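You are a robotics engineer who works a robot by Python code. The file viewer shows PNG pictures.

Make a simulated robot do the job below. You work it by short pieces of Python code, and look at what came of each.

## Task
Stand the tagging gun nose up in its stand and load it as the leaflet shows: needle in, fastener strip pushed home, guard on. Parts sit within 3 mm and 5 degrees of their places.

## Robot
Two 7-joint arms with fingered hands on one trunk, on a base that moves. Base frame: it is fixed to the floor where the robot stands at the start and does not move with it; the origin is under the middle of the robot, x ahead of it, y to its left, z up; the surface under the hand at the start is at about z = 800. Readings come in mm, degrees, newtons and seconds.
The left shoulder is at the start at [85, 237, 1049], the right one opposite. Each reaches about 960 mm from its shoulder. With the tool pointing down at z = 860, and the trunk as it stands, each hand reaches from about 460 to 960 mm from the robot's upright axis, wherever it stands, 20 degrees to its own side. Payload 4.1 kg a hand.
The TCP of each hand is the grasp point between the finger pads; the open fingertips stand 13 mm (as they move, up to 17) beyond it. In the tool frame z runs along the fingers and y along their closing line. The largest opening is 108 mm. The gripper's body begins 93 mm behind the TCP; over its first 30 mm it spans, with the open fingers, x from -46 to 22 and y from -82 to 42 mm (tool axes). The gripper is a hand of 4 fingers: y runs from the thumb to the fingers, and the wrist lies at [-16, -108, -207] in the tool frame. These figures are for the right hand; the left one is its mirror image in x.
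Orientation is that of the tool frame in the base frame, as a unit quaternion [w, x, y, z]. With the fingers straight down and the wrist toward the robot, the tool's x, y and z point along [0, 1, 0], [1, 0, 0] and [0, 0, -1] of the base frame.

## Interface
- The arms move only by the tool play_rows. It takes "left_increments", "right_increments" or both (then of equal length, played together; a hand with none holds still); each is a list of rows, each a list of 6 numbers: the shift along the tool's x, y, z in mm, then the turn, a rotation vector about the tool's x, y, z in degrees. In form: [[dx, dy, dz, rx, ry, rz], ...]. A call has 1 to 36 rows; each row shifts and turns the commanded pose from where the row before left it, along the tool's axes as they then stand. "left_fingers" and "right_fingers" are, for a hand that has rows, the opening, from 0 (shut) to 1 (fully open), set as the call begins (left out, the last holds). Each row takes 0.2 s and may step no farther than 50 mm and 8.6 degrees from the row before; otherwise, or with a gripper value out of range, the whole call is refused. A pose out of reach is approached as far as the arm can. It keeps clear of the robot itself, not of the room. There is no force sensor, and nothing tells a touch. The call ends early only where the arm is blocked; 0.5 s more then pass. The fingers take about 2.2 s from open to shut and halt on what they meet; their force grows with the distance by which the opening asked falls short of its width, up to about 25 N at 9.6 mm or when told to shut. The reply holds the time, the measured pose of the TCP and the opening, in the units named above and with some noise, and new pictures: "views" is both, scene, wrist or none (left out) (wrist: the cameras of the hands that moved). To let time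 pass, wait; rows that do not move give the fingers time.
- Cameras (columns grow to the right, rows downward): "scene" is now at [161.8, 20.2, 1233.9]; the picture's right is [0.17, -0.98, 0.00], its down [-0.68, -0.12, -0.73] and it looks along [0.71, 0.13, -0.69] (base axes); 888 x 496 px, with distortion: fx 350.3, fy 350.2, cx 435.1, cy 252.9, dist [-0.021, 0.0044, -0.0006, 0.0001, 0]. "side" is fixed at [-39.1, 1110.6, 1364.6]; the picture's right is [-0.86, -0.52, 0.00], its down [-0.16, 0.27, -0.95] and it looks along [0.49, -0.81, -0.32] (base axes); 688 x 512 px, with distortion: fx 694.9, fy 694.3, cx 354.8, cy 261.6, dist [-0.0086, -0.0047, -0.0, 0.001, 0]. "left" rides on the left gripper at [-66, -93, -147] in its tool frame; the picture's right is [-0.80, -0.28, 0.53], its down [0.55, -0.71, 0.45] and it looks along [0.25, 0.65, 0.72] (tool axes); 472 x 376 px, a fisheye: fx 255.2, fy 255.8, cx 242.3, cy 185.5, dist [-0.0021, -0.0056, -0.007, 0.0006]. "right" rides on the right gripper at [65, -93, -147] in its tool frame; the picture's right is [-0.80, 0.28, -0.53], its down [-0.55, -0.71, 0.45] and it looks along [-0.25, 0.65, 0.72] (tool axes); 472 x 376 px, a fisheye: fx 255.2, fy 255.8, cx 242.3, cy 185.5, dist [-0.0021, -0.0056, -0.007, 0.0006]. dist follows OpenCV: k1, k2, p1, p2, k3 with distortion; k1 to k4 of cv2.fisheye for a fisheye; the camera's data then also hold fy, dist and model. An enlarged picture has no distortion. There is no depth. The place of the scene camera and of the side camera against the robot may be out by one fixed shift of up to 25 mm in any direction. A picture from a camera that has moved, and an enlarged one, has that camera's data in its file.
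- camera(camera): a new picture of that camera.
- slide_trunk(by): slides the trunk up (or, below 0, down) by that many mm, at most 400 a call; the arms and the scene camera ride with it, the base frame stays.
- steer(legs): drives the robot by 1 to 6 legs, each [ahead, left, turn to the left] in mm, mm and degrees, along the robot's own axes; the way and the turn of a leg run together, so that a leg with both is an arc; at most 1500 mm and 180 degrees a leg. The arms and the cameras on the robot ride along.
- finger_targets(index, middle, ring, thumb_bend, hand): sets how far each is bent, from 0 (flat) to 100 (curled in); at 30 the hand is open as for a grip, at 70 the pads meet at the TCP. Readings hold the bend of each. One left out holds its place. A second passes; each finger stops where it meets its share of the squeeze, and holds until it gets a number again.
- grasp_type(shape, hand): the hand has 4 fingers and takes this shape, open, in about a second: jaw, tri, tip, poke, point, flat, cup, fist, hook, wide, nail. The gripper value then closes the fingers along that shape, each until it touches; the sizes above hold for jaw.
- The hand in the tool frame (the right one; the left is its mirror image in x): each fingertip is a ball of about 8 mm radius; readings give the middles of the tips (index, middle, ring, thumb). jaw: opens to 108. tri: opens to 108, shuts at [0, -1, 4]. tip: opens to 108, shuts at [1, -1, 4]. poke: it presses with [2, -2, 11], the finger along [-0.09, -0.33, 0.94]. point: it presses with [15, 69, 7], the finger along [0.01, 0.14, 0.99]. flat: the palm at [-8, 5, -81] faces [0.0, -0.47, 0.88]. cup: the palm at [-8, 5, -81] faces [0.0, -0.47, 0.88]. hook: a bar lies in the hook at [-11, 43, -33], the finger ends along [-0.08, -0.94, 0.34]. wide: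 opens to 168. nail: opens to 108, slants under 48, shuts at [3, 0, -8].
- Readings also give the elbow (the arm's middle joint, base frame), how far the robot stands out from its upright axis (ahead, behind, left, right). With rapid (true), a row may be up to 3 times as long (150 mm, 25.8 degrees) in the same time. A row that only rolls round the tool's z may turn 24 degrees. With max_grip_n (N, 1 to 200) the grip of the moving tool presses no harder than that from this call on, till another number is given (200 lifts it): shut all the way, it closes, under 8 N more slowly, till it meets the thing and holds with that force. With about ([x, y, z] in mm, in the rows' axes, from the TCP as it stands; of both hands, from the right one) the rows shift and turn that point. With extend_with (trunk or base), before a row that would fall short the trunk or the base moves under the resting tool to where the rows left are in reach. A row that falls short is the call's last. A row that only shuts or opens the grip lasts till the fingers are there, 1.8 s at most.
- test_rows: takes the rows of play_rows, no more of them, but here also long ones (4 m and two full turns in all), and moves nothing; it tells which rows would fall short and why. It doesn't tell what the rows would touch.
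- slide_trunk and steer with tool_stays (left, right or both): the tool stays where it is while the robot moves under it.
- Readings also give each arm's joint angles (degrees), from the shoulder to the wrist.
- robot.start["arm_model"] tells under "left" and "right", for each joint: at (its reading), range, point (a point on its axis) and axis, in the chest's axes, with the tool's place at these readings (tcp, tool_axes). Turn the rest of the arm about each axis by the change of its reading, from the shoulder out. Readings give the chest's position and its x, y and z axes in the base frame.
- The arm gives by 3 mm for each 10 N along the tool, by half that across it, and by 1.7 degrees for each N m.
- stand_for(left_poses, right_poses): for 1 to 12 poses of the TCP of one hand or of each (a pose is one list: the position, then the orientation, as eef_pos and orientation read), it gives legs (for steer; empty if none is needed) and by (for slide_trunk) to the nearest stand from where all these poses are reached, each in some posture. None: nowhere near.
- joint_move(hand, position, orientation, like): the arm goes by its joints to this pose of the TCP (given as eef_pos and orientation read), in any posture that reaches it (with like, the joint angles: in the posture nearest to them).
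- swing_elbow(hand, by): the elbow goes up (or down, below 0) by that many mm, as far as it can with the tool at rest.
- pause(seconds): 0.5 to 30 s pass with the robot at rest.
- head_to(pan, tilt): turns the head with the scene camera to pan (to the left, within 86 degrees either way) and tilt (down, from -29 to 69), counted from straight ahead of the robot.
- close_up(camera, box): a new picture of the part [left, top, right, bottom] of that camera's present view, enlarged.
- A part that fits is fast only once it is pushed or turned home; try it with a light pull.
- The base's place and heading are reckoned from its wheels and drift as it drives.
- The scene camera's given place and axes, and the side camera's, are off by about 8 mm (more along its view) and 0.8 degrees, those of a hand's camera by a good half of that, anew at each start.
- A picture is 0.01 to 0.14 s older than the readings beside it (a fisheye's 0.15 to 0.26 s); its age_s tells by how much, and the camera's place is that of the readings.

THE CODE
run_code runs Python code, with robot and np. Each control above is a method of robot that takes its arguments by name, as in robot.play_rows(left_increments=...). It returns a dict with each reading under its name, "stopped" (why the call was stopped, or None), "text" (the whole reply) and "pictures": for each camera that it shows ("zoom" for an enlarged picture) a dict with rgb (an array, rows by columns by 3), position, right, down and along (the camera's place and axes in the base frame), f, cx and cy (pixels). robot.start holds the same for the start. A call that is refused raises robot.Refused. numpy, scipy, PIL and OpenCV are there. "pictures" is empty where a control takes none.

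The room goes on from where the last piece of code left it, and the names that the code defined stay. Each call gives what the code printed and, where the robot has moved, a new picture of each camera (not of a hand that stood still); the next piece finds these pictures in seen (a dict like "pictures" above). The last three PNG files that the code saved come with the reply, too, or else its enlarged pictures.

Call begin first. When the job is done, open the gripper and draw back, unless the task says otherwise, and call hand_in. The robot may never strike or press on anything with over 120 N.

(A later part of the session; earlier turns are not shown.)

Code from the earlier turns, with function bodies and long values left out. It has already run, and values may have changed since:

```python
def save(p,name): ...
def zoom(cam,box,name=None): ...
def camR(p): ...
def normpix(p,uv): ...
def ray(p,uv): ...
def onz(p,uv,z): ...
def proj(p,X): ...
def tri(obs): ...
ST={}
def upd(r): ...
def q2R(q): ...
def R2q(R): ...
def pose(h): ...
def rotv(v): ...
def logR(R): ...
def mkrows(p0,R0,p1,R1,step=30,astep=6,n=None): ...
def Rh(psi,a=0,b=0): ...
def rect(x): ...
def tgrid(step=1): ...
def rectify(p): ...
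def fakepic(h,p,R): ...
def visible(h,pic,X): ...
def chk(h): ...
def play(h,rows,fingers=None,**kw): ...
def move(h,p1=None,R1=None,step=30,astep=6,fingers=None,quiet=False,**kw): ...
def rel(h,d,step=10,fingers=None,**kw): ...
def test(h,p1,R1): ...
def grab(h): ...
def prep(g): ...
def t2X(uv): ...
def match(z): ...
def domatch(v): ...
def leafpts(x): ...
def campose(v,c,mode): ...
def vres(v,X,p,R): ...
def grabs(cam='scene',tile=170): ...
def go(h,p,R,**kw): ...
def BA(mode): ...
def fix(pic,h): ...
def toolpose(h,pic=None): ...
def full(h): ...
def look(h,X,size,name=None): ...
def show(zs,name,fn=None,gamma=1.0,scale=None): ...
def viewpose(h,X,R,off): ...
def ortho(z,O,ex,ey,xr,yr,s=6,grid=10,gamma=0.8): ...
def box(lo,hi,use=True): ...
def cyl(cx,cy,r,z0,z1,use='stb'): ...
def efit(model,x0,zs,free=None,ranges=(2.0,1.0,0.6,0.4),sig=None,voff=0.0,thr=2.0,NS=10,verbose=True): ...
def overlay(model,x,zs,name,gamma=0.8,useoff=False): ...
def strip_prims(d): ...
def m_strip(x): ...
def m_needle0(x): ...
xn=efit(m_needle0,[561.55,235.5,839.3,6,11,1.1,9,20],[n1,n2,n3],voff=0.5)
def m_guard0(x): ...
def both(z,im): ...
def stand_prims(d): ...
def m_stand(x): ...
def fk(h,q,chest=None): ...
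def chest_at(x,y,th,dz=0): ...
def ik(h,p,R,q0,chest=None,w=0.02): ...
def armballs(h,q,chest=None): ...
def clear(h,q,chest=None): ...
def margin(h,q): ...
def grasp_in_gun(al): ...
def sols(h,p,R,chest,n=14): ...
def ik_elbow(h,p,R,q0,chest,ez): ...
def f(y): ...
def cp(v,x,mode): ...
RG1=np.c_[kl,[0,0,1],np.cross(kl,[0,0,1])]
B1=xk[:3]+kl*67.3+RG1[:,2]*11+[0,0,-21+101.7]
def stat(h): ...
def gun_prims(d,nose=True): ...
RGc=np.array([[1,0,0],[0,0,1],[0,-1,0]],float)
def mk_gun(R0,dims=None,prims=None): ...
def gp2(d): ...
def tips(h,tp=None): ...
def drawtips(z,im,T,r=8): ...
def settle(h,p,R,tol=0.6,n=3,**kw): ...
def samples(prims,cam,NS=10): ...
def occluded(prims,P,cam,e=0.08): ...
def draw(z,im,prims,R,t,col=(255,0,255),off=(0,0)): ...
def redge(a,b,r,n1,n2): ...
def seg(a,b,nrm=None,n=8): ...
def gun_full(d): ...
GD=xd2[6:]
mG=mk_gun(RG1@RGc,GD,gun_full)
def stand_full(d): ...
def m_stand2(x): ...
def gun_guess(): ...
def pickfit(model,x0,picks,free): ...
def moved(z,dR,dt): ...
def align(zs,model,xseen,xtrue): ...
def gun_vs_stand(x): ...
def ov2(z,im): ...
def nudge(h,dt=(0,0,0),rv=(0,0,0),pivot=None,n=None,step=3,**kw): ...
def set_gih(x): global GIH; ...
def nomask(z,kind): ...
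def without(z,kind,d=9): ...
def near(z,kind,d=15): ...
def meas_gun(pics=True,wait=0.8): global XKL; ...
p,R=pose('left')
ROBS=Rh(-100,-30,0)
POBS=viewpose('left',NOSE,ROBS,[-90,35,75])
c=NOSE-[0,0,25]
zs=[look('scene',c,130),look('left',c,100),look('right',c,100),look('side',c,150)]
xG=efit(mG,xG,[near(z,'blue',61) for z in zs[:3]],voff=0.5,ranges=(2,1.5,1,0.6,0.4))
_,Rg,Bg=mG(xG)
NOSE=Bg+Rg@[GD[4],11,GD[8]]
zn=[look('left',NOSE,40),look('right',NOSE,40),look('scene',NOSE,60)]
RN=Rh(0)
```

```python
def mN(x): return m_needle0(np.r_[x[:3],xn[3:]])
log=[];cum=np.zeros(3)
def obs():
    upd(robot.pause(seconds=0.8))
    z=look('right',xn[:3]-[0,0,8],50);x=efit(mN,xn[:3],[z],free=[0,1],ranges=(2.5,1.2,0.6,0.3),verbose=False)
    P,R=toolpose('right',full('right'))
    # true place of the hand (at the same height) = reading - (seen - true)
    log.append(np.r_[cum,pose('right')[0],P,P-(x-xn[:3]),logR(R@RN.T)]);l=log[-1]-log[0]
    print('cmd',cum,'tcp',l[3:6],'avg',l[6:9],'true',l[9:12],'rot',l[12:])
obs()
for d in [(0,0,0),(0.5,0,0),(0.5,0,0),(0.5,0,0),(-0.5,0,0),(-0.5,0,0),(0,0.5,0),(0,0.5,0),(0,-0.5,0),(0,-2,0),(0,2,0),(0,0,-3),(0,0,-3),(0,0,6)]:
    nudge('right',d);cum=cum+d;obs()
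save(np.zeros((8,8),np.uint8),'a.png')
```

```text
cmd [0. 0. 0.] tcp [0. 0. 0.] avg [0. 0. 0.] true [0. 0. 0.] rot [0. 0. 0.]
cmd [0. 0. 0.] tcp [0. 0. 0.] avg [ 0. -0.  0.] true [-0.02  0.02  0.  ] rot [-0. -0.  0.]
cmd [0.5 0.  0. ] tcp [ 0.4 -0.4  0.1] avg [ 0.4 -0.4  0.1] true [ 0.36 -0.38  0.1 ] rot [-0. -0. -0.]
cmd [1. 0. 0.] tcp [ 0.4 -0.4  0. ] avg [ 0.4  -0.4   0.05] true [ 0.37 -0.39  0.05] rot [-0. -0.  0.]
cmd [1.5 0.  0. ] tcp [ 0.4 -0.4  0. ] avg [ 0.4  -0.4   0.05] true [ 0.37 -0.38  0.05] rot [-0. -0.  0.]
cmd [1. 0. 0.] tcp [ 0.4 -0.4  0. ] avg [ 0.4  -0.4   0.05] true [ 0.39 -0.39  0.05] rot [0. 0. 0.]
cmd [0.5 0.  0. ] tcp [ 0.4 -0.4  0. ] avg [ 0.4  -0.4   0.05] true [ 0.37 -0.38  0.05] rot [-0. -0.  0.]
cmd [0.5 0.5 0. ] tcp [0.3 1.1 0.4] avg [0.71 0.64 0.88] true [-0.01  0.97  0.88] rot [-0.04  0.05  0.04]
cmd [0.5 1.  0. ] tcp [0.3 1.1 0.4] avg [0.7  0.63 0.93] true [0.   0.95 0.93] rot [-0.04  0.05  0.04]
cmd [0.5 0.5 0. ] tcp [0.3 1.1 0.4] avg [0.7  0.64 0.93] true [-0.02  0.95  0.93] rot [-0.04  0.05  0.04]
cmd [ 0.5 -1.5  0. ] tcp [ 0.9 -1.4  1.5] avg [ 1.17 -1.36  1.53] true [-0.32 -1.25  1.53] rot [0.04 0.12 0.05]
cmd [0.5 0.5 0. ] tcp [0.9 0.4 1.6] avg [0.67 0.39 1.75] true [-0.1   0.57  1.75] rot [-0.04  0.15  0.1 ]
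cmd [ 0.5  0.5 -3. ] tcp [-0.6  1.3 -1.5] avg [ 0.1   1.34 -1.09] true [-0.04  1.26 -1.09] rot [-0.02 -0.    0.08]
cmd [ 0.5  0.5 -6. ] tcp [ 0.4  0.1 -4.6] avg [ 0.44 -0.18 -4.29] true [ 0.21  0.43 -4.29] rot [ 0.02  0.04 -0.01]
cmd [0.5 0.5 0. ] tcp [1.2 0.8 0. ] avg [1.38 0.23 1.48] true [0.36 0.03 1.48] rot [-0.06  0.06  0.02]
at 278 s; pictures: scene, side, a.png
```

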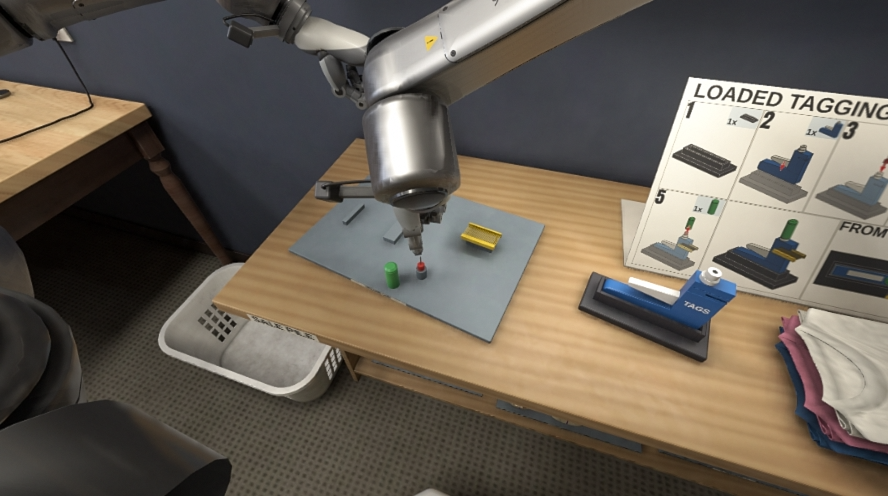

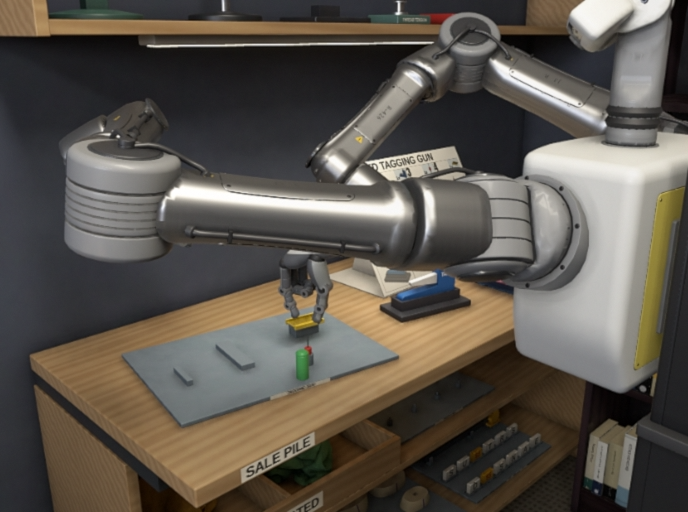

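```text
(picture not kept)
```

```python
settle('right',[xn[0]+0.8,xn[1]-0.5,856],RN,tol=1.2,n=0)
go('right',[xn[0]+0.8,xn[1]-0.5,850],RN,step=10,fingers=0.22);upd(robot.pause(seconds=1))
TT=tips('right')[[0,3]];print(TT-xn[:3],ST['right_fingertips'])
c=xn[:3]+[0,0,3]
zs=[look('right',c,60),look('left',c,70),look('scene',c,90),look('side',c,120)]
def ov(z,im): drawtips(z,im,TT,7.5);draw(z,im,*mN(xn))
show(zs[:2],'a.png',ov,0.7);show(zs[2:],'b.png',ov,0.7)
```

```text
right settled [565.79 237.32 900.32] left over [ -2.16  -2.75 -44.32] [-0.    0.02 -0.02]
right at [564.1 234.8 853.2] err [0.47 0.23 3.2 ] ang [0.   0.16 0.  ] w 23.1 elbow [419.8, -28.7, 1284.0]
[[ 21.56   0.9   10.68]
 [-18.94  -0.78  10.24]] [[0.4, 20.0, 3.7], [-10.7, -4.0, -50.7], [-26.8, -7.4, -59.5], [-1.3, -20.5, 4.1]]
at 281 s; pictures: scene, right, side, a.png, b.png
```

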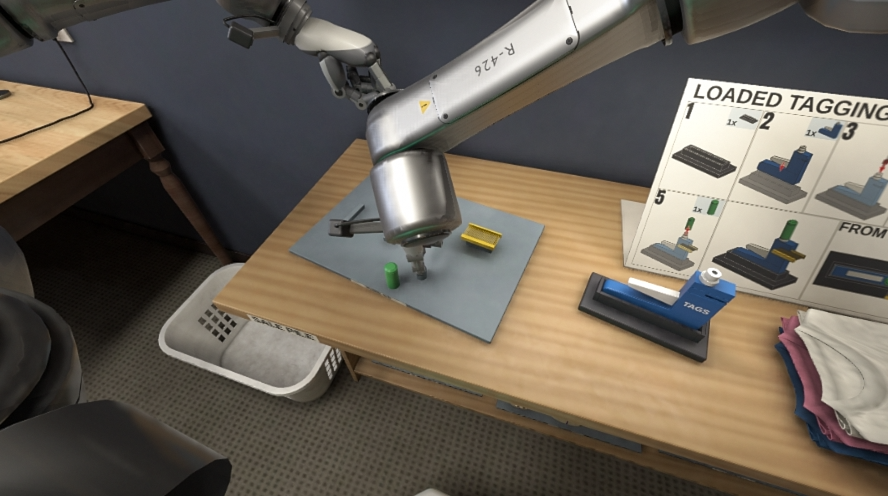

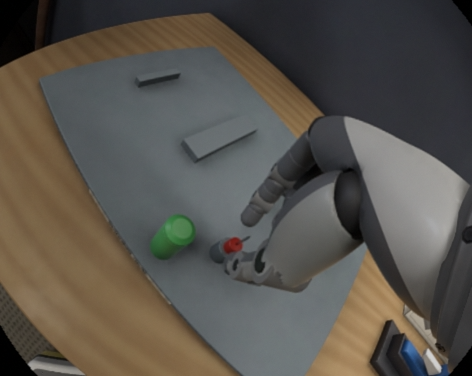

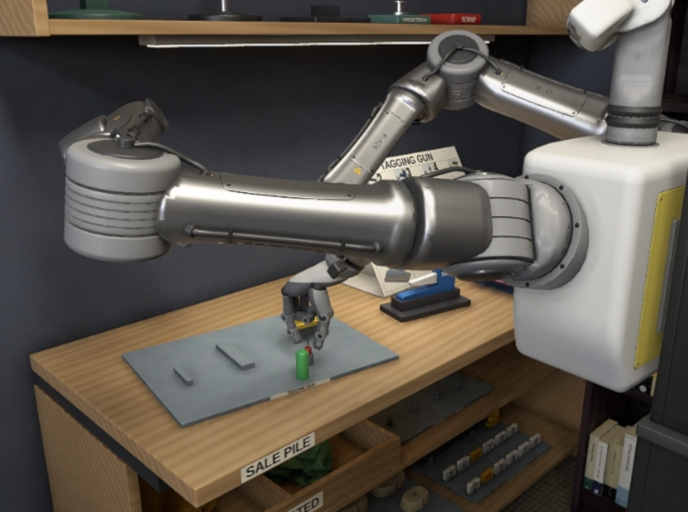

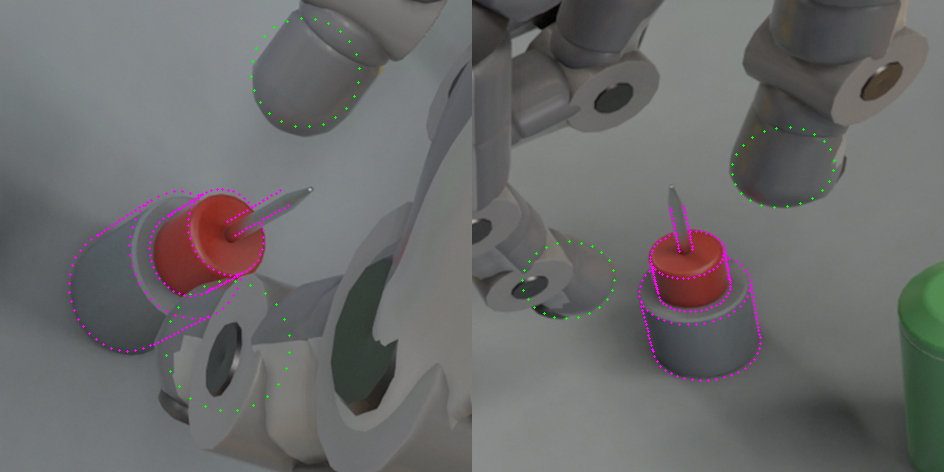

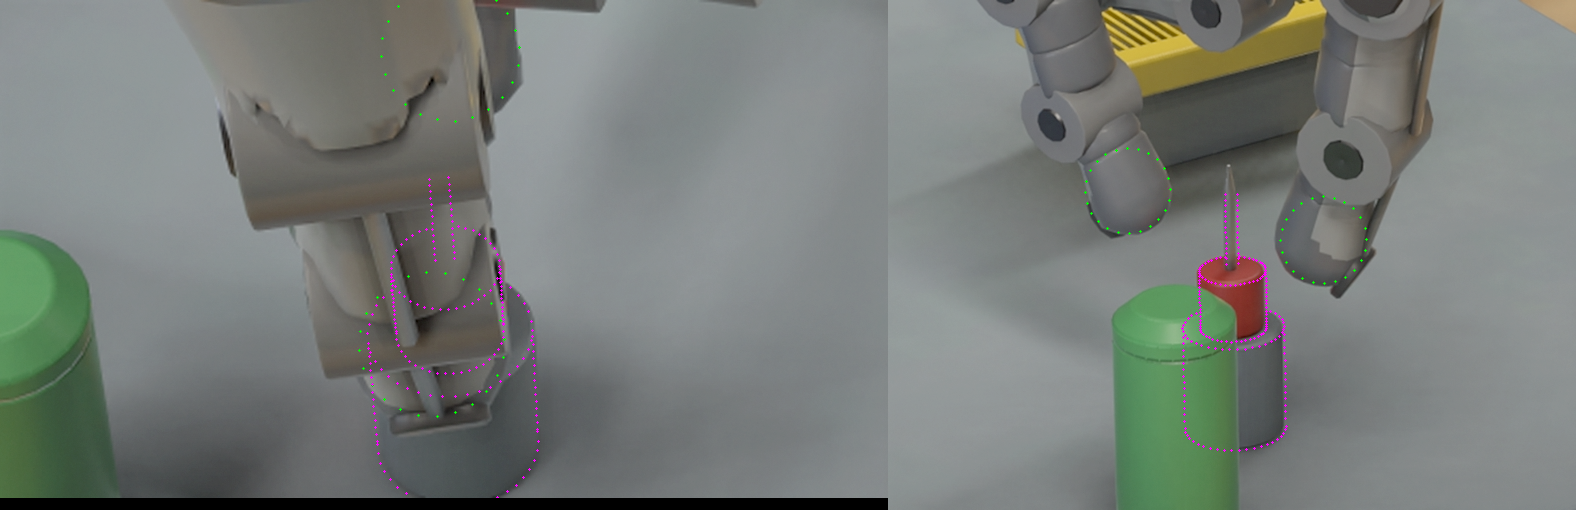

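```python
nudge('right',[-0.8,-0.8,-14],step=4);upd(robot.pause(seconds=0.8))
TT=tips('right')[[0,3]];print(TT-xn[:3])
play('right',[[0]*6]*10,fingers=0,max_grip_n=7);upd(robot.pause(seconds=1))
TT=tips('right')[[0,3]];print(TT-xn[:3],ST['right_grip_width'],ST['right_fingertips'])
c=xn[:3]+[0,0,0]
zs=[look('right',c,50),look('left',c,60),look('side',c,110)]
show(zs[:2],'a.png',ov,0.7);show(zs[2:],'b.png',ov,0.7)
```

```text
[[ 20.38  -0.91  -5.31]
 [-20.12  -2.65  -5.77]]
[[ 12.46   0.12  -5.33]
 [-11.84  -0.11  -4.06]] 8.3 [[1.5, 12.3, 3.9], [-9.4, -2.7, -63.0], [-27.0, -5.2, -71.2], [1.3, -12.0, 2.6]]
at 287 s; pictures: scene, right, side, a.png, b.png
```

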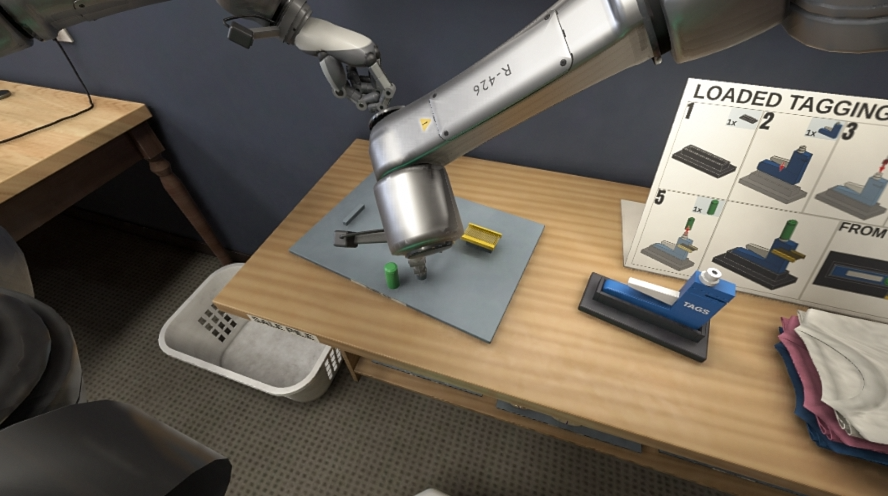

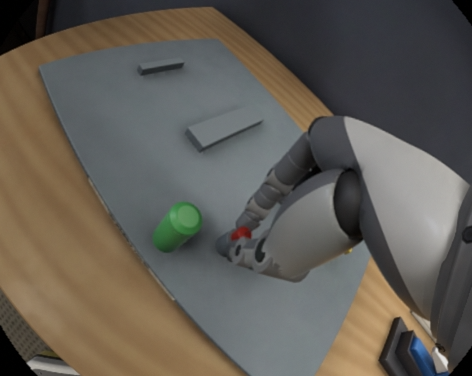

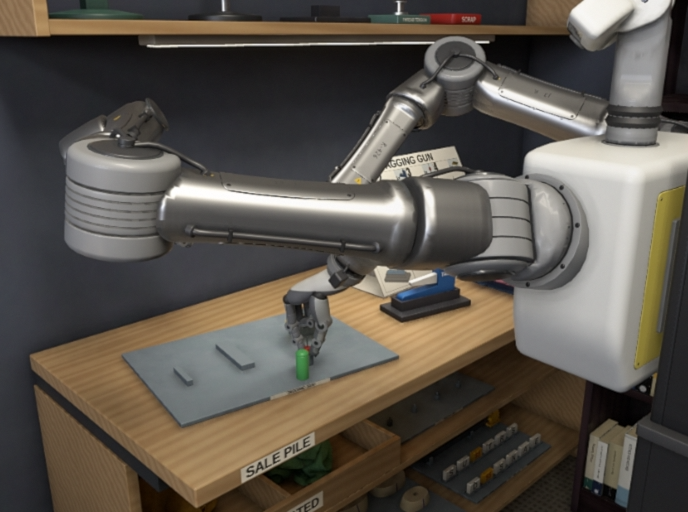

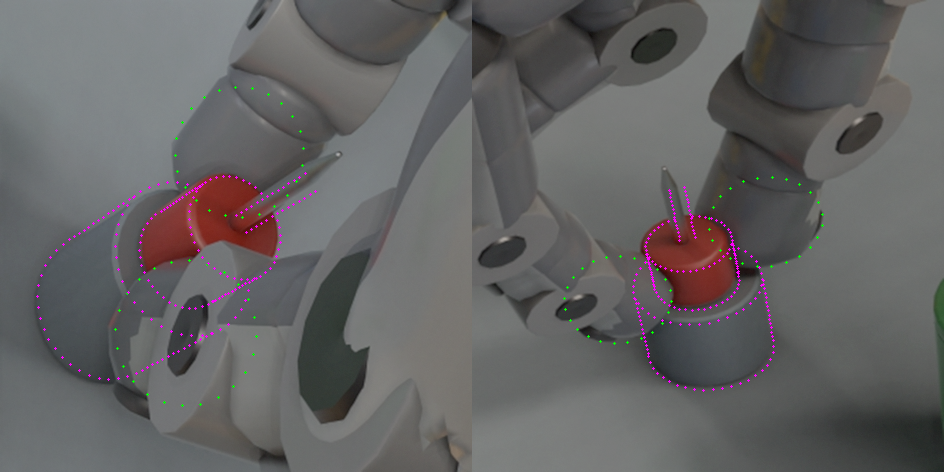

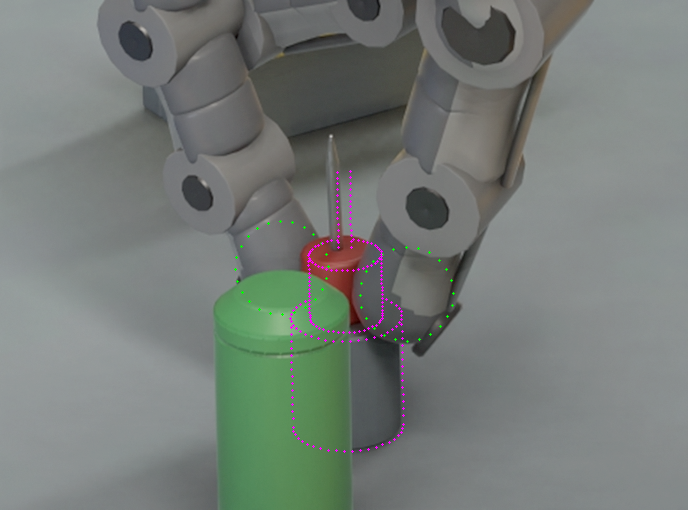

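```python
nudge('right',[0,0,20],step=2.5);nudge('right',[0,0,40],step=8);upd(robot.pause(seconds=1));print(ST['right_grip_width'],ST['right_fingertips'])
tp=toolpose('right',full('right'));c=tp[0]+tp[1]@[1.4,0,5]
zs=[look('right',c,55),look('left',c,65),look('side',c,110),look('scene',c-[0,0,10],100)]
show(zs[:2],'a.png',None,0.7);show(zs[2:],'b.png',None,0.7)
```

```text
8.3 [[1.5, 12.3, 3.9], [-9.4, -2.7, -63.0], [-27.0, -5.2, -71.2], [1.6, -10.3, 2.5]]
at 292 s; pictures: scene, right, side, a.png, b.png
```

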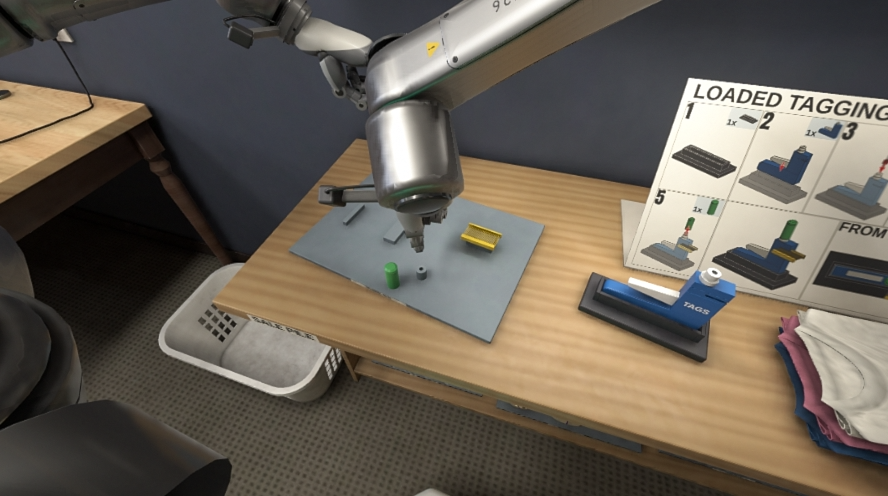

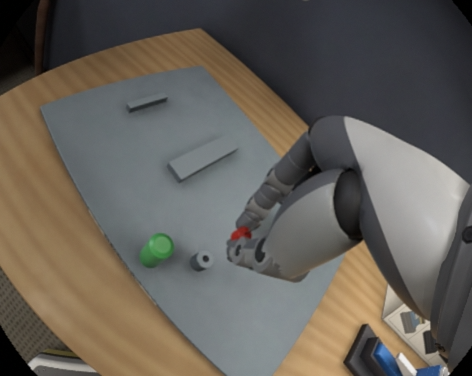

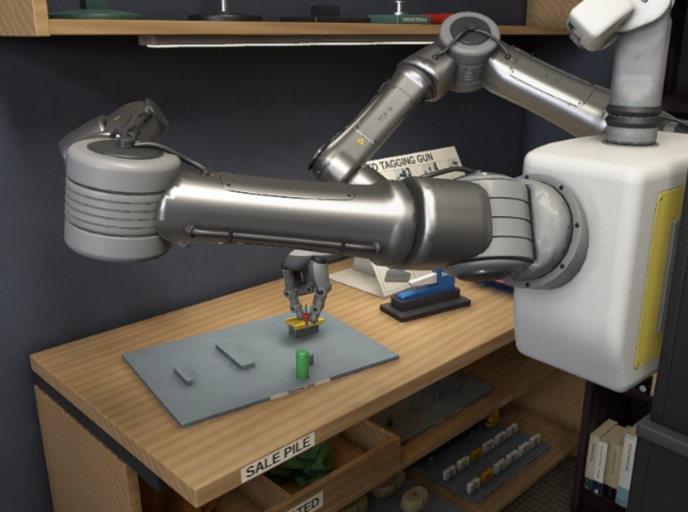

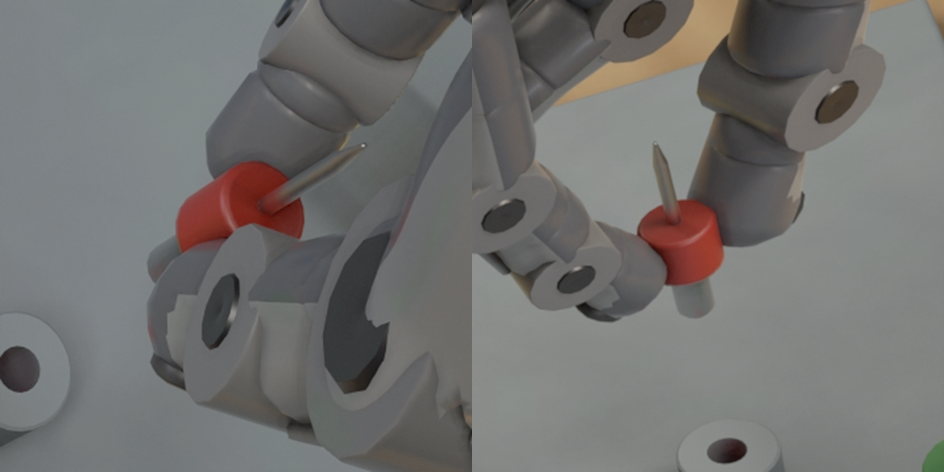

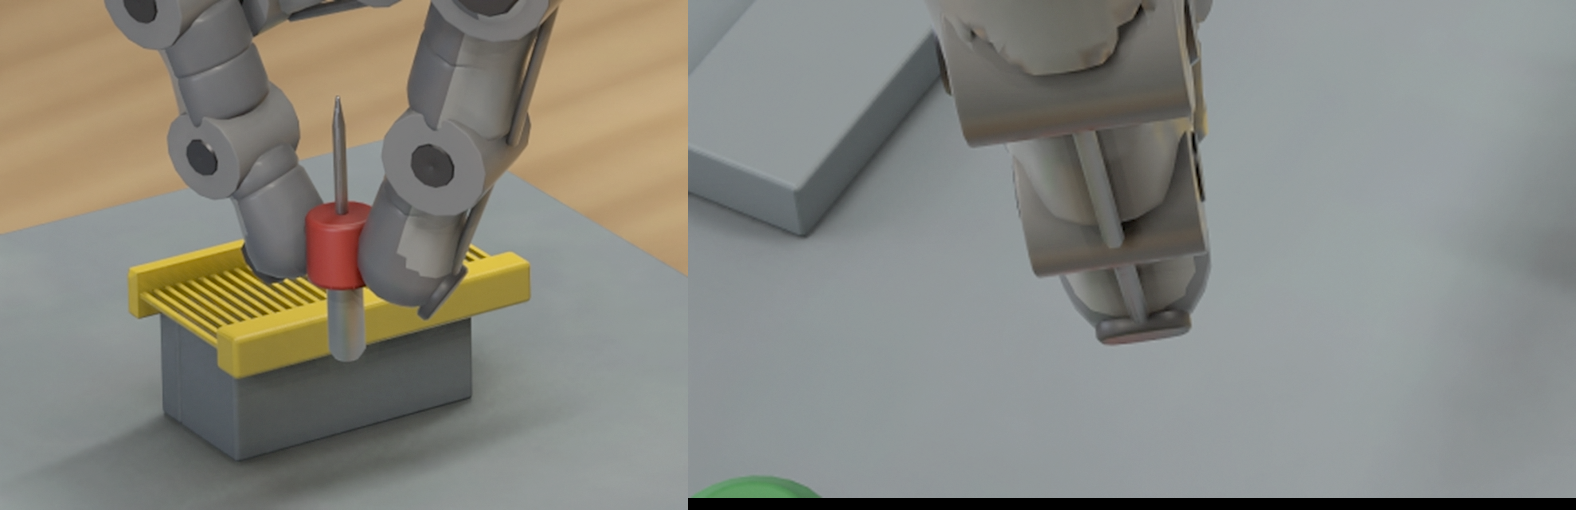

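```python
def needle_prims(d):
    rs,ls=d
    return [cyl(0,0,5.95,-10.7,-0.4,'sb'),cyl(0,0,5.6,-0.4,0,'t'),cyl(0,0,1.05,0,15,'s'),cyl(0,0,rs,-11-ls+1.2,-11,'s'),cyl(0,0,rs-0.7,-11-ls,-11-ls+1.2,'b')]
def mNd(x): return needle_prims(x[5:7]),rotv([x[3],x[4],0]),x[:3]
x0=pickfit(mNd,[*(c+[0,0,5]),0,0,2.9,13],[(zs[0],(364,146),[0,0,20]),(zs[0],(266,206),[0,0,0]),(zs[1],(656-472,144),[0,0,20]),(zs[1],(673-472,221),[0,0,0]),(zs[2],(337,97),[0,0,20]),(zs[2],(342,212),[0,0,0]),(zs[2],(347,356),[0,0,-24])],[0,1,2,3,4])
xN=efit(mNd,x0,zs[:3],voff=0.5,ranges=(1.2,0.8,0.5,0.3));overlay(mNd,xN,zs[:3],'a.png',useoff=True)
_,Rn,tn=mNd(xN);NIH=(tp[1].T@(tn-tp[0]),tp[1].T@Rn[:,2]);print(NIH)
go('right',[540,150,1000],RN,step=20)
RI=Rh(-8)
def upright(R,axis_tool):
    a=R@axis_tool;v=np.cross(a,[0,0,1]);return rotv(np.degrees(v/max(np.linalg.norm(v),1e-9)*np.arcsin(np.linalg.norm(v))))@R
RI=upright(RI,NIH[1])
PI=NOSE+[0,0,11+xN[6]]-RI@NIH[0]
go('right',PI+[0,0,45],RI,step=20);stat('right')
go('left',POBS+[20,150,30],ROBS);go('left',POBS+[10,10,0],ROBS,step=15);stat('left')
upd(robot.head_to(pan=-27,tilt=38))
```

```text
pick [564.36 236.67 900.18   0.33   1.24   2.9 ] [ 2.4 -0.5  0.9  0.6  0.7  2.   3.5  4.   0.9  0.4  0.   1.8 -0.1 -4.1]
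fit [564.62 236.19 899.68  -0.12   1.27   2.93  13.61] n [76, 91, 95] med 0.046 ('off', [[-0.54, -0.19], [0.16, -0.81], [-0.15, -0.2]])
(array([ 1.03,  0.41, -1.59]), array([ 0.  ,  0.02, -1.  ]))
right at [538.3 148.7 997.9] err [-1.7 -1.3 -2.1] ang [0.16 0.   0.  ] w 8.3 elbow [354.1, -138.8, 1390.6]
right at [ 490.3 -149.6 1001.7] err [-0.28 -1.32  1.8 ] ang [-0.02 -0.06 -0.28] w 9.0 elbow [161.7, -359.8, 1353.4]
right [ 124.   75. -115.  125. -105.   49. -108.] elbow [161.7, -359.8, 1353.4] {'table': 315, 'shelf': 126, 'wall': 361, 'book': 165}
left at [ 609.7   53.3 1008.1] err [-1.92 -1.13 -1.19] ang [0.23 0.09 0.23] w 0.0 elbow [548.6, 571.9, 1147.4]
left at [602.4 -85.6 980.2] err [ 0.78 -0.03  0.91] ang [0.23 0.09 0.23] w 0.0 elbow [586.0, 441.5, 1150.9]
left [ 83.  48. -76. 110. 101. -18. -11.] elbow [586.0, 441.5, 1150.9] {'table': 233, 'shelf': 163, 'wall': 221, 'book': 747}
at 305 s; pictures: scene, right, left, side, a.png
```

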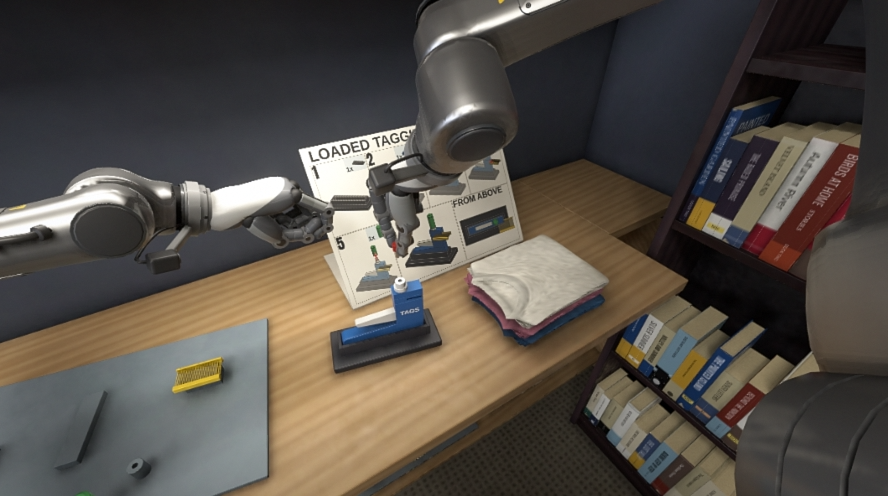

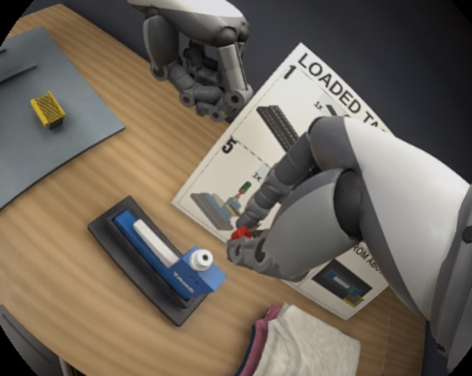

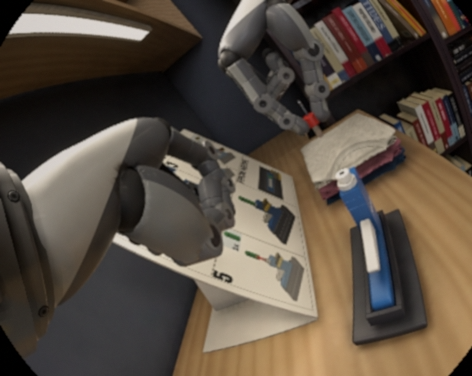

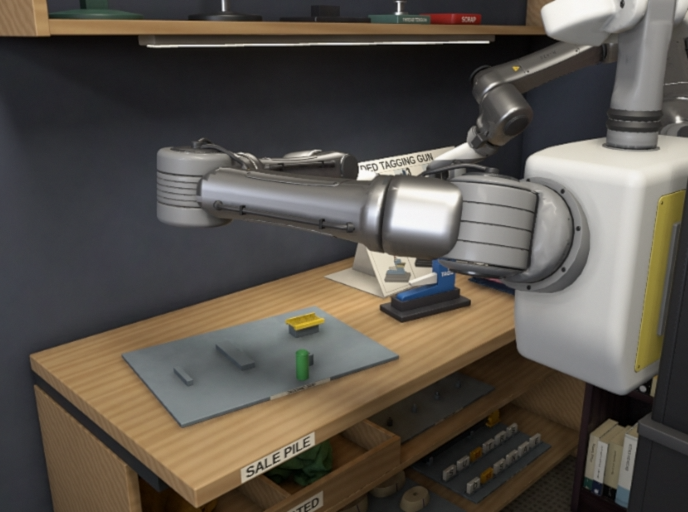

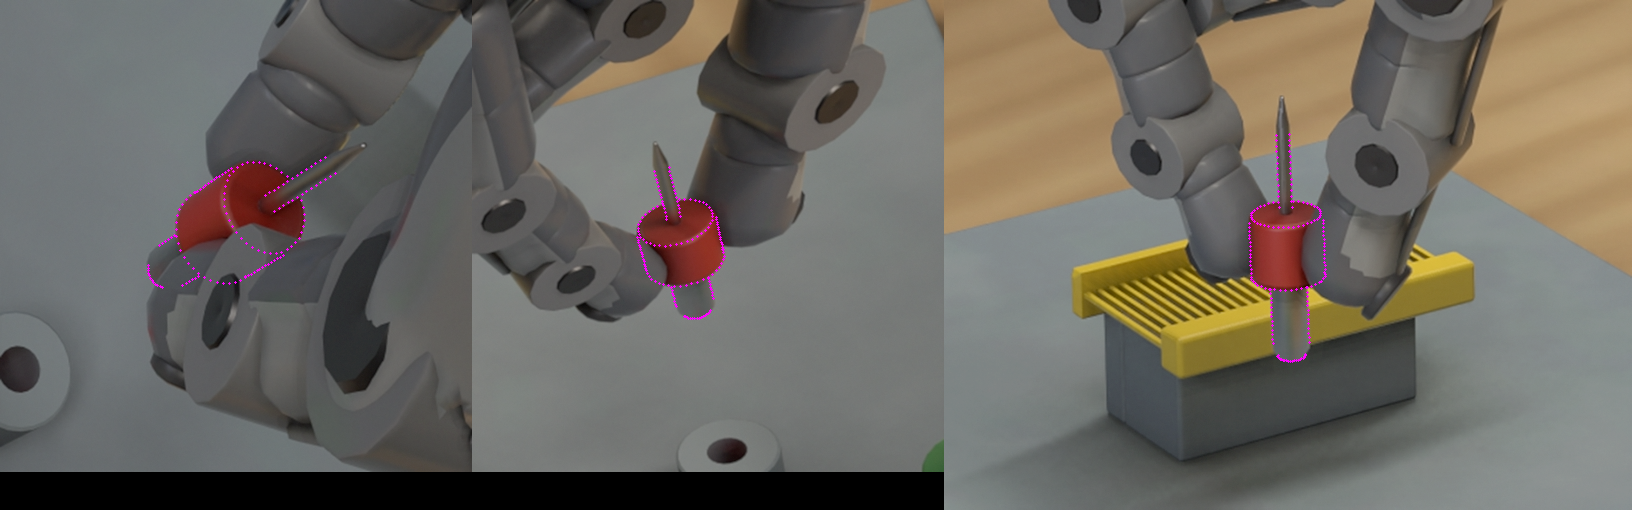

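```python
def gun_hole(d): return gun_full(d)+[cyl(d[4],11,3.27,d[8]-0.01,d[8],'t')]
mGh=mk_gun(RG1@RGc,GD,gun_hole)
def anchor(z,model=None,x=None,rg=(2.5,1.5,0.8,0.4),mask=None):
    model=model or mGh;x=xG if x is None else x
    efit(model,x,[z if mask is None else mask],free=[],voff=50,ranges=rg,verbose=False)
    _,R,t=model(x);P=samples(model(x)[0],R.T@(z['position']-t))[0].mean(0)@R.T+t
    o=efit.off[0]/(z['f']/((P-z['position'])@z['along']))
    return moved(z,np.eye(3),-o[0]*z['right']-o[1]*z['down']),o
def meas_needle(wait=0.9,cams=('right','left','scene'),pics=True):
    global xN
    if wait: upd(robot.pause(seconds=wait))
    tp=toolpose('right',full('right'));t=tp[0]+tp[1]@NIH[0];a=tp[1]@NIH[1]
    c=(t+[0,0,15]+NOSE-[0,0,15])/2;hgt=t[2]-NOSE[2]+45
    zs=[];os_=[]
    for h in cams:
        z,o=anchor(look(h,c,hgt*(1.6 if h=='scene' else 0.95)));zs.append(z);os_.append(o)
    t=t-(os_[0][0]*zs[0]['right']+os_[0][1]*zs[0]['down'])
    xN=efit(mNd,[*t,-np.degrees(a[1]),np.degrees(a[0]),*xN[5:]],zs,free=[0,1,2,3,4],ranges=(1.5,1,0.6,0.3))
    _,Rn,tn=mNd(xN);e=tn-Rn[:,2]*(11+xN[6])-NOSE
    print('offs',np.round(os_,2).tolist(),'shank end - hole',e,'tilt',xN[3:5],'collar gap',round(tn[2]-11-NOSE[2],2),'tips',ST['right_fingertips'][0],ST['right_fingertips'][3])
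    def ov(z,im): draw(z,im,*mNd(xN));draw(z,im,*mGh(xG),col=(0,255,0))
    if pics: show(zs[:2],'a.png',ov,0.7);show(zs[2:],'b.png',ov,0.7)
    return e
nudge('right',[0.3,0.8,-39],step=8)
e=meas_needle()
```

```text
fit [ 490.51 -146.09  964.02    0.21    0.44    2.93   13.61] n [86, 100, 82] med 0.061 
offs [[0.59, 0.2], [-1.1, -0.33], [-0.63, 0.13]] shank end - hole [-0.77  1.32  7.52] tilt [0.21 0.44] collar gap 21.13 tips [1.5, 12.3, 3.9] [1.6, -10.3, 2.5]
at 309 s; pictures: scene, right, side, a.png, b.png
```

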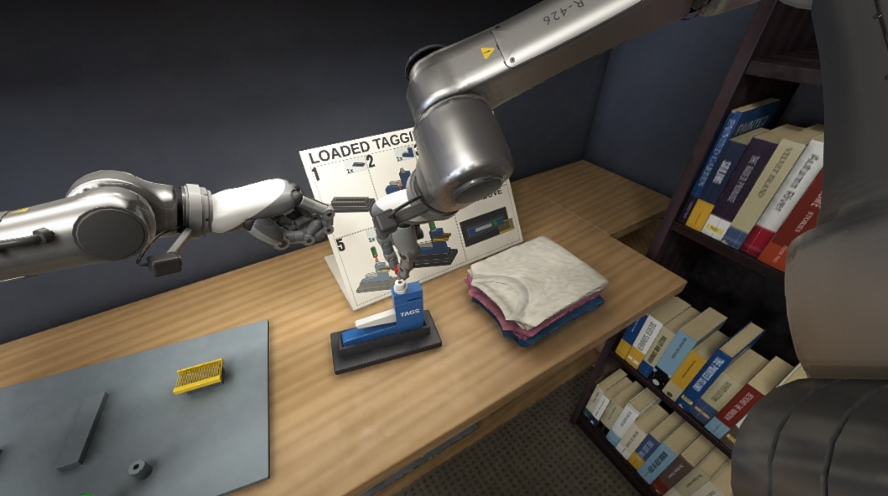

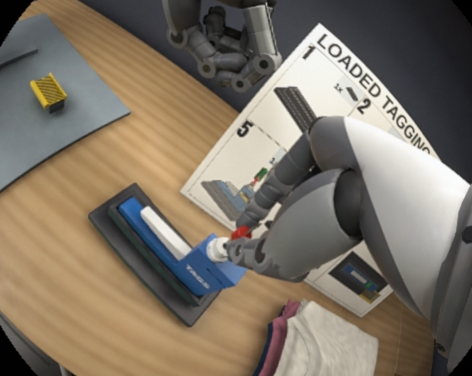

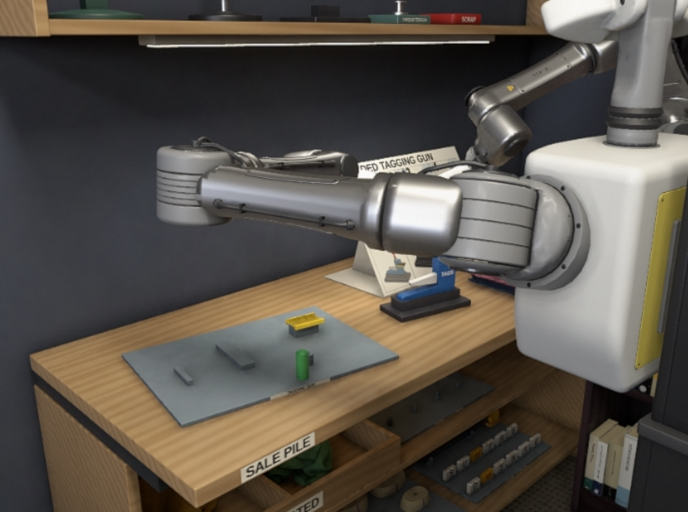

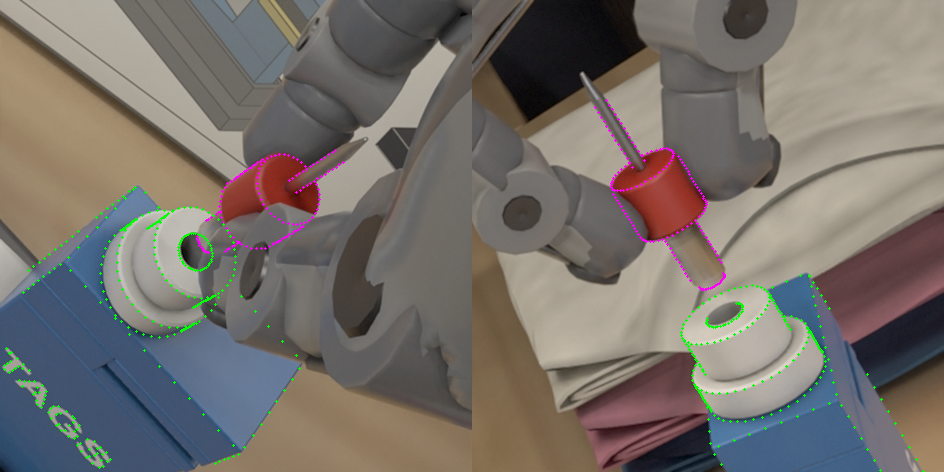

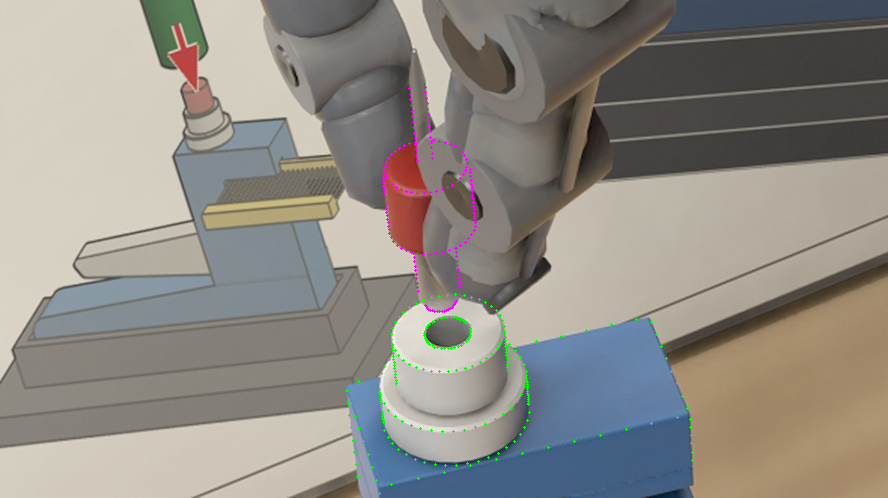

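```python
nudge('right',[-e[0],-e[1],2.2-e[2]],step=2)
e=meas_needle()
```

```text
fit [ 492.1  -146.99  957.99   -0.08   -0.78    2.93   13.61] n [84, 95, 81] med 0.076 
offs [[-0.44, -0.22], [-1.16, -0.44], [-0.73, 0.17]] shank end - hole [1.34 0.3  1.49] tilt [-0.08 -0.78] collar gap 15.1 tips [1.5, 12.3, 3.9] [1.6, -10.3, 2.5]
at 311 s; pictures: scene, right, side, a.png, b.png
```

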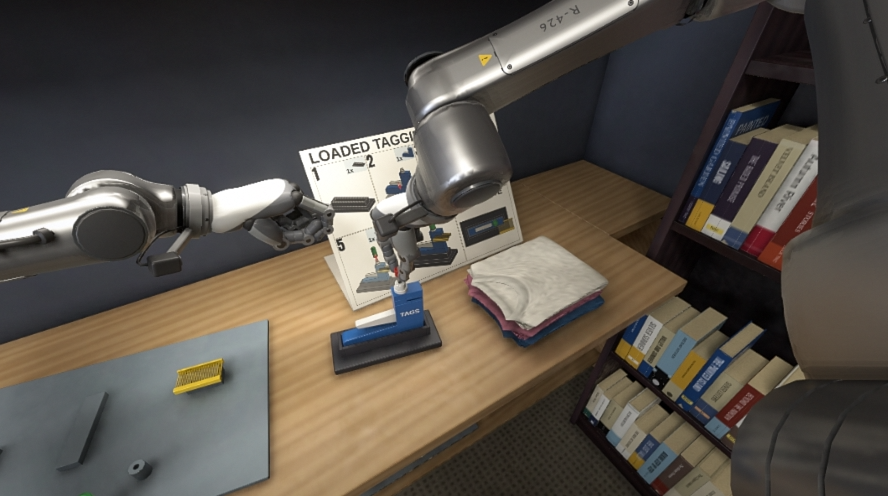

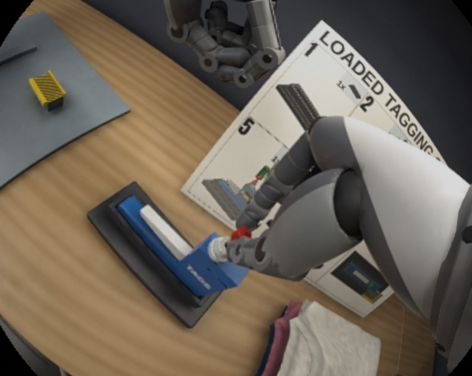

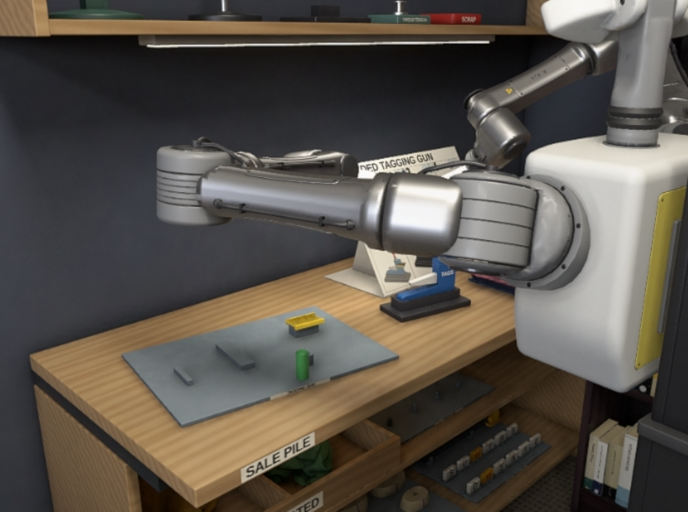

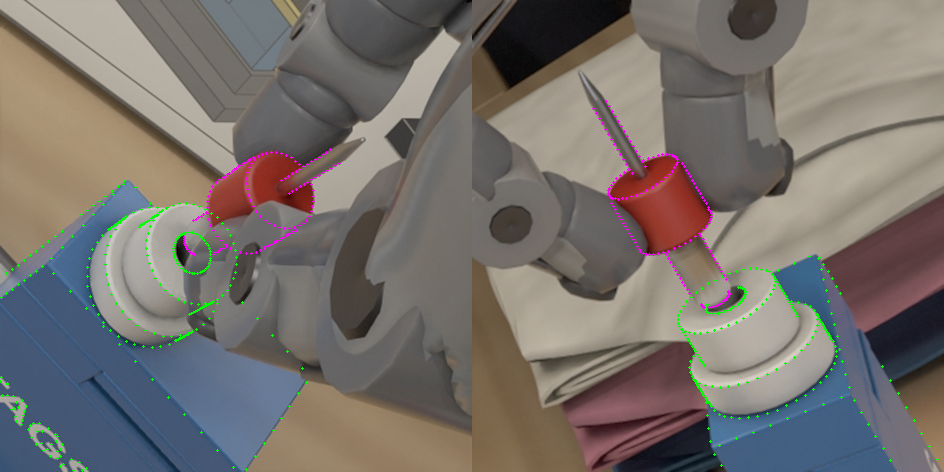

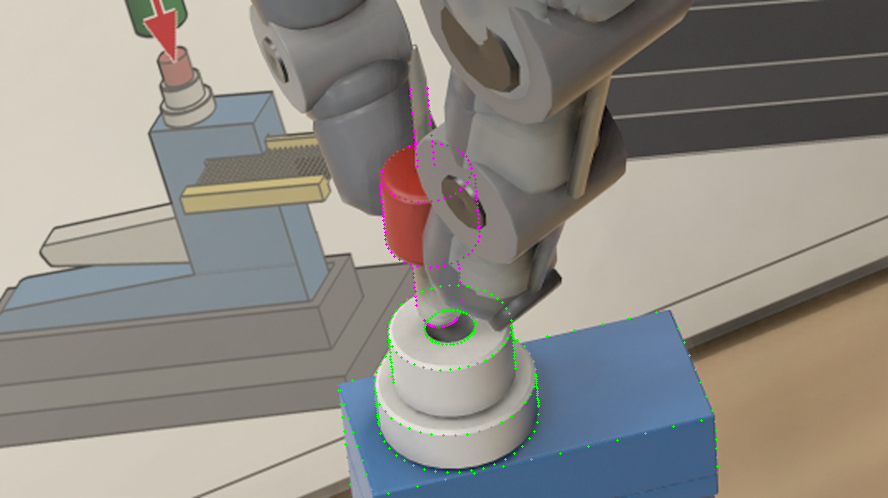

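```python
for i in range(5):
    if np.hypot(*e[:2])<0.45: break
    d=np.array([-e[0],-e[1],1.8-e[2]])*0.85;print('step',d)
    nudge('right',d,step=3);e=meas_needle(pics=False)
e=meas_needle(wait=0)
```

```text
step [-1.14 -0.25  0.26]
fit [ 490.88 -147.22  958.25    0.2    -0.46    2.93   13.61] n [87, 98, 83] med 0.073 
offs [[0.28, -0.03], [-1.22, -0.45], [-0.67, 0.19]] shank end - hole [-0.02  0.18  1.75] tilt [ 0.2  -0.46] collar gap 15.36 tips [1.5, 12.3, 3.9] [1.6, -10.3, 2.5]
fit [ 490.87 -147.22  958.25    0.16   -0.47    2.93   13.61] n [89, 98, 83] med 0.08 
offs [[0.26, -0.01], [-1.22, -0.45], [-0.67, 0.19]] shank end - hole [-0.02  0.16  1.75] tilt [ 0.16 -0.47] collar gap 15.36 tips [1.5, 12.3, 3.9] [1.6, -10.3, 2.5]
at 312 s; pictures: scene, side, a.png, b.png
```

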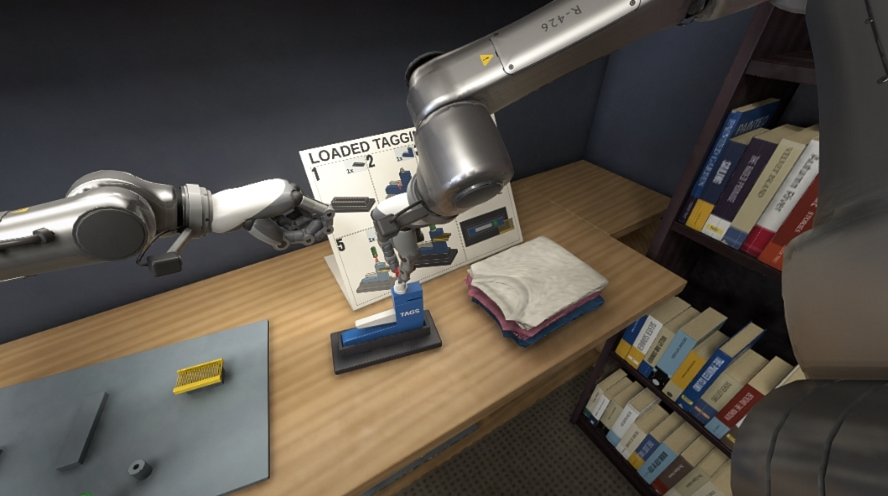

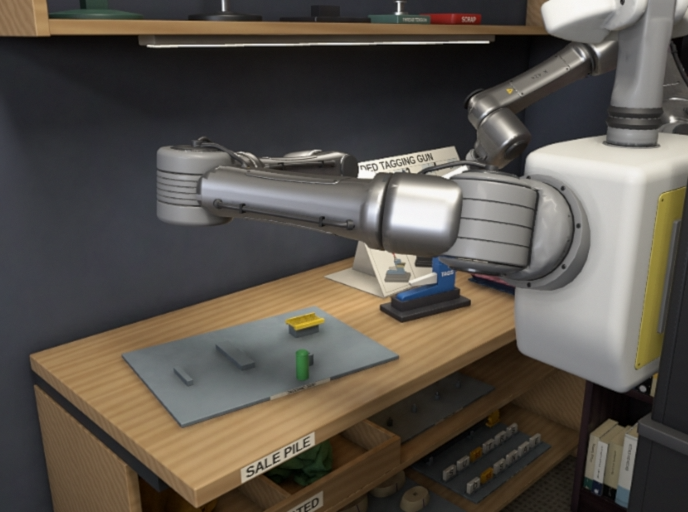

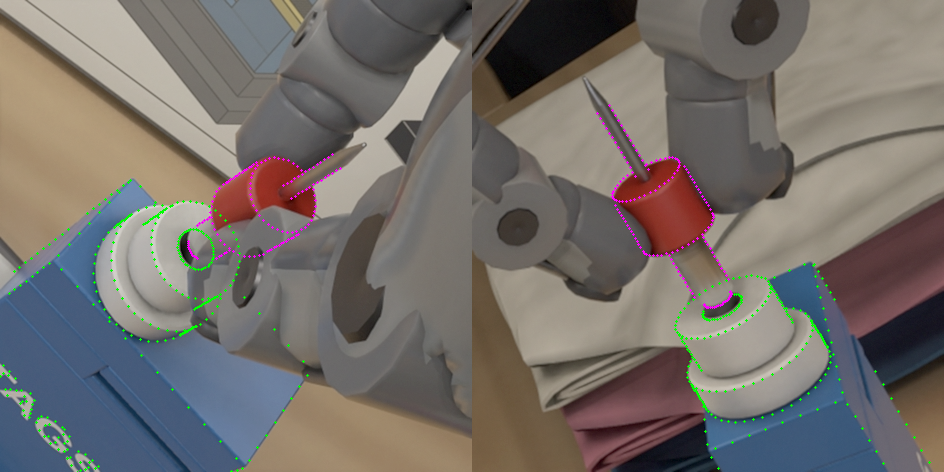

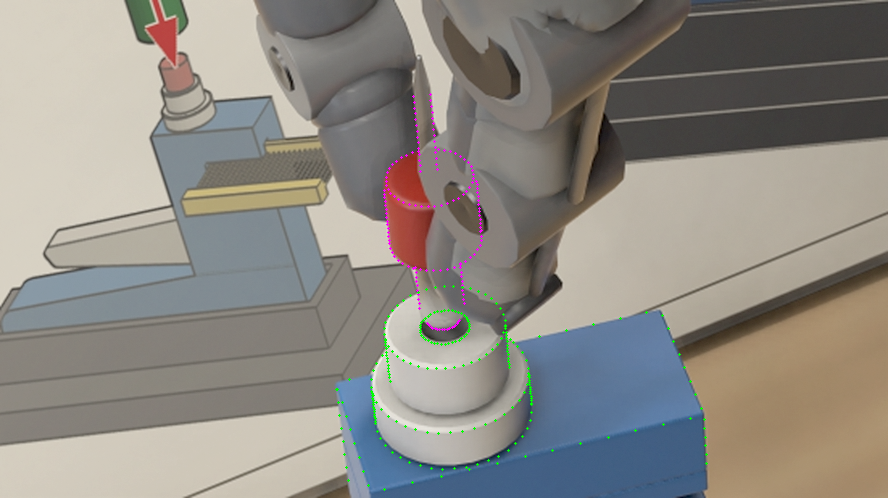

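```python
nudge('right',[0,0,-6],step=1.2);e=meas_needle(pics=False)
if e[2]<-3 and np.abs(xN[3:5]).max()<3:
    nudge('right',[-0.5*(xN[0]-NOSE[0]),-0.5*(xN[1]-NOSE[1]),-6],step=1.2)
    e=meas_needle()
else: e=meas_needle(wait=0)
```

```text
fit [ 490.69 -147.7   952.95    0.92    0.06    2.93   13.61] n [83, 99, 69] med 0.072 
offs [[-0.77, -0.02], [-0.58, -0.59], [-0.63, 0.32]] shank end - hole [-0.43  0.01 -3.55] tilt [0.92 0.06] collar gap 10.05 tips [1.5, 12.3, 3.9] [1.6, -10.3, 2.5]
fit [ 490.9  -148.27  946.86    2.28    0.2     2.93   13.61] n [78, 76, 64] med 0.083 
offs [[-0.21, -0.34], [-1.27, -0.42], [-0.71, -0.28]] shank end - hole [-0.28  0.02 -9.62] tilt [2.28 0.2 ] collar gap 3.97 tips [1.5, 12.3, 3.9] [1.6, -10.3, 2.5]
at 317 s; pictures: scene, right, side, a.png, b.png
```

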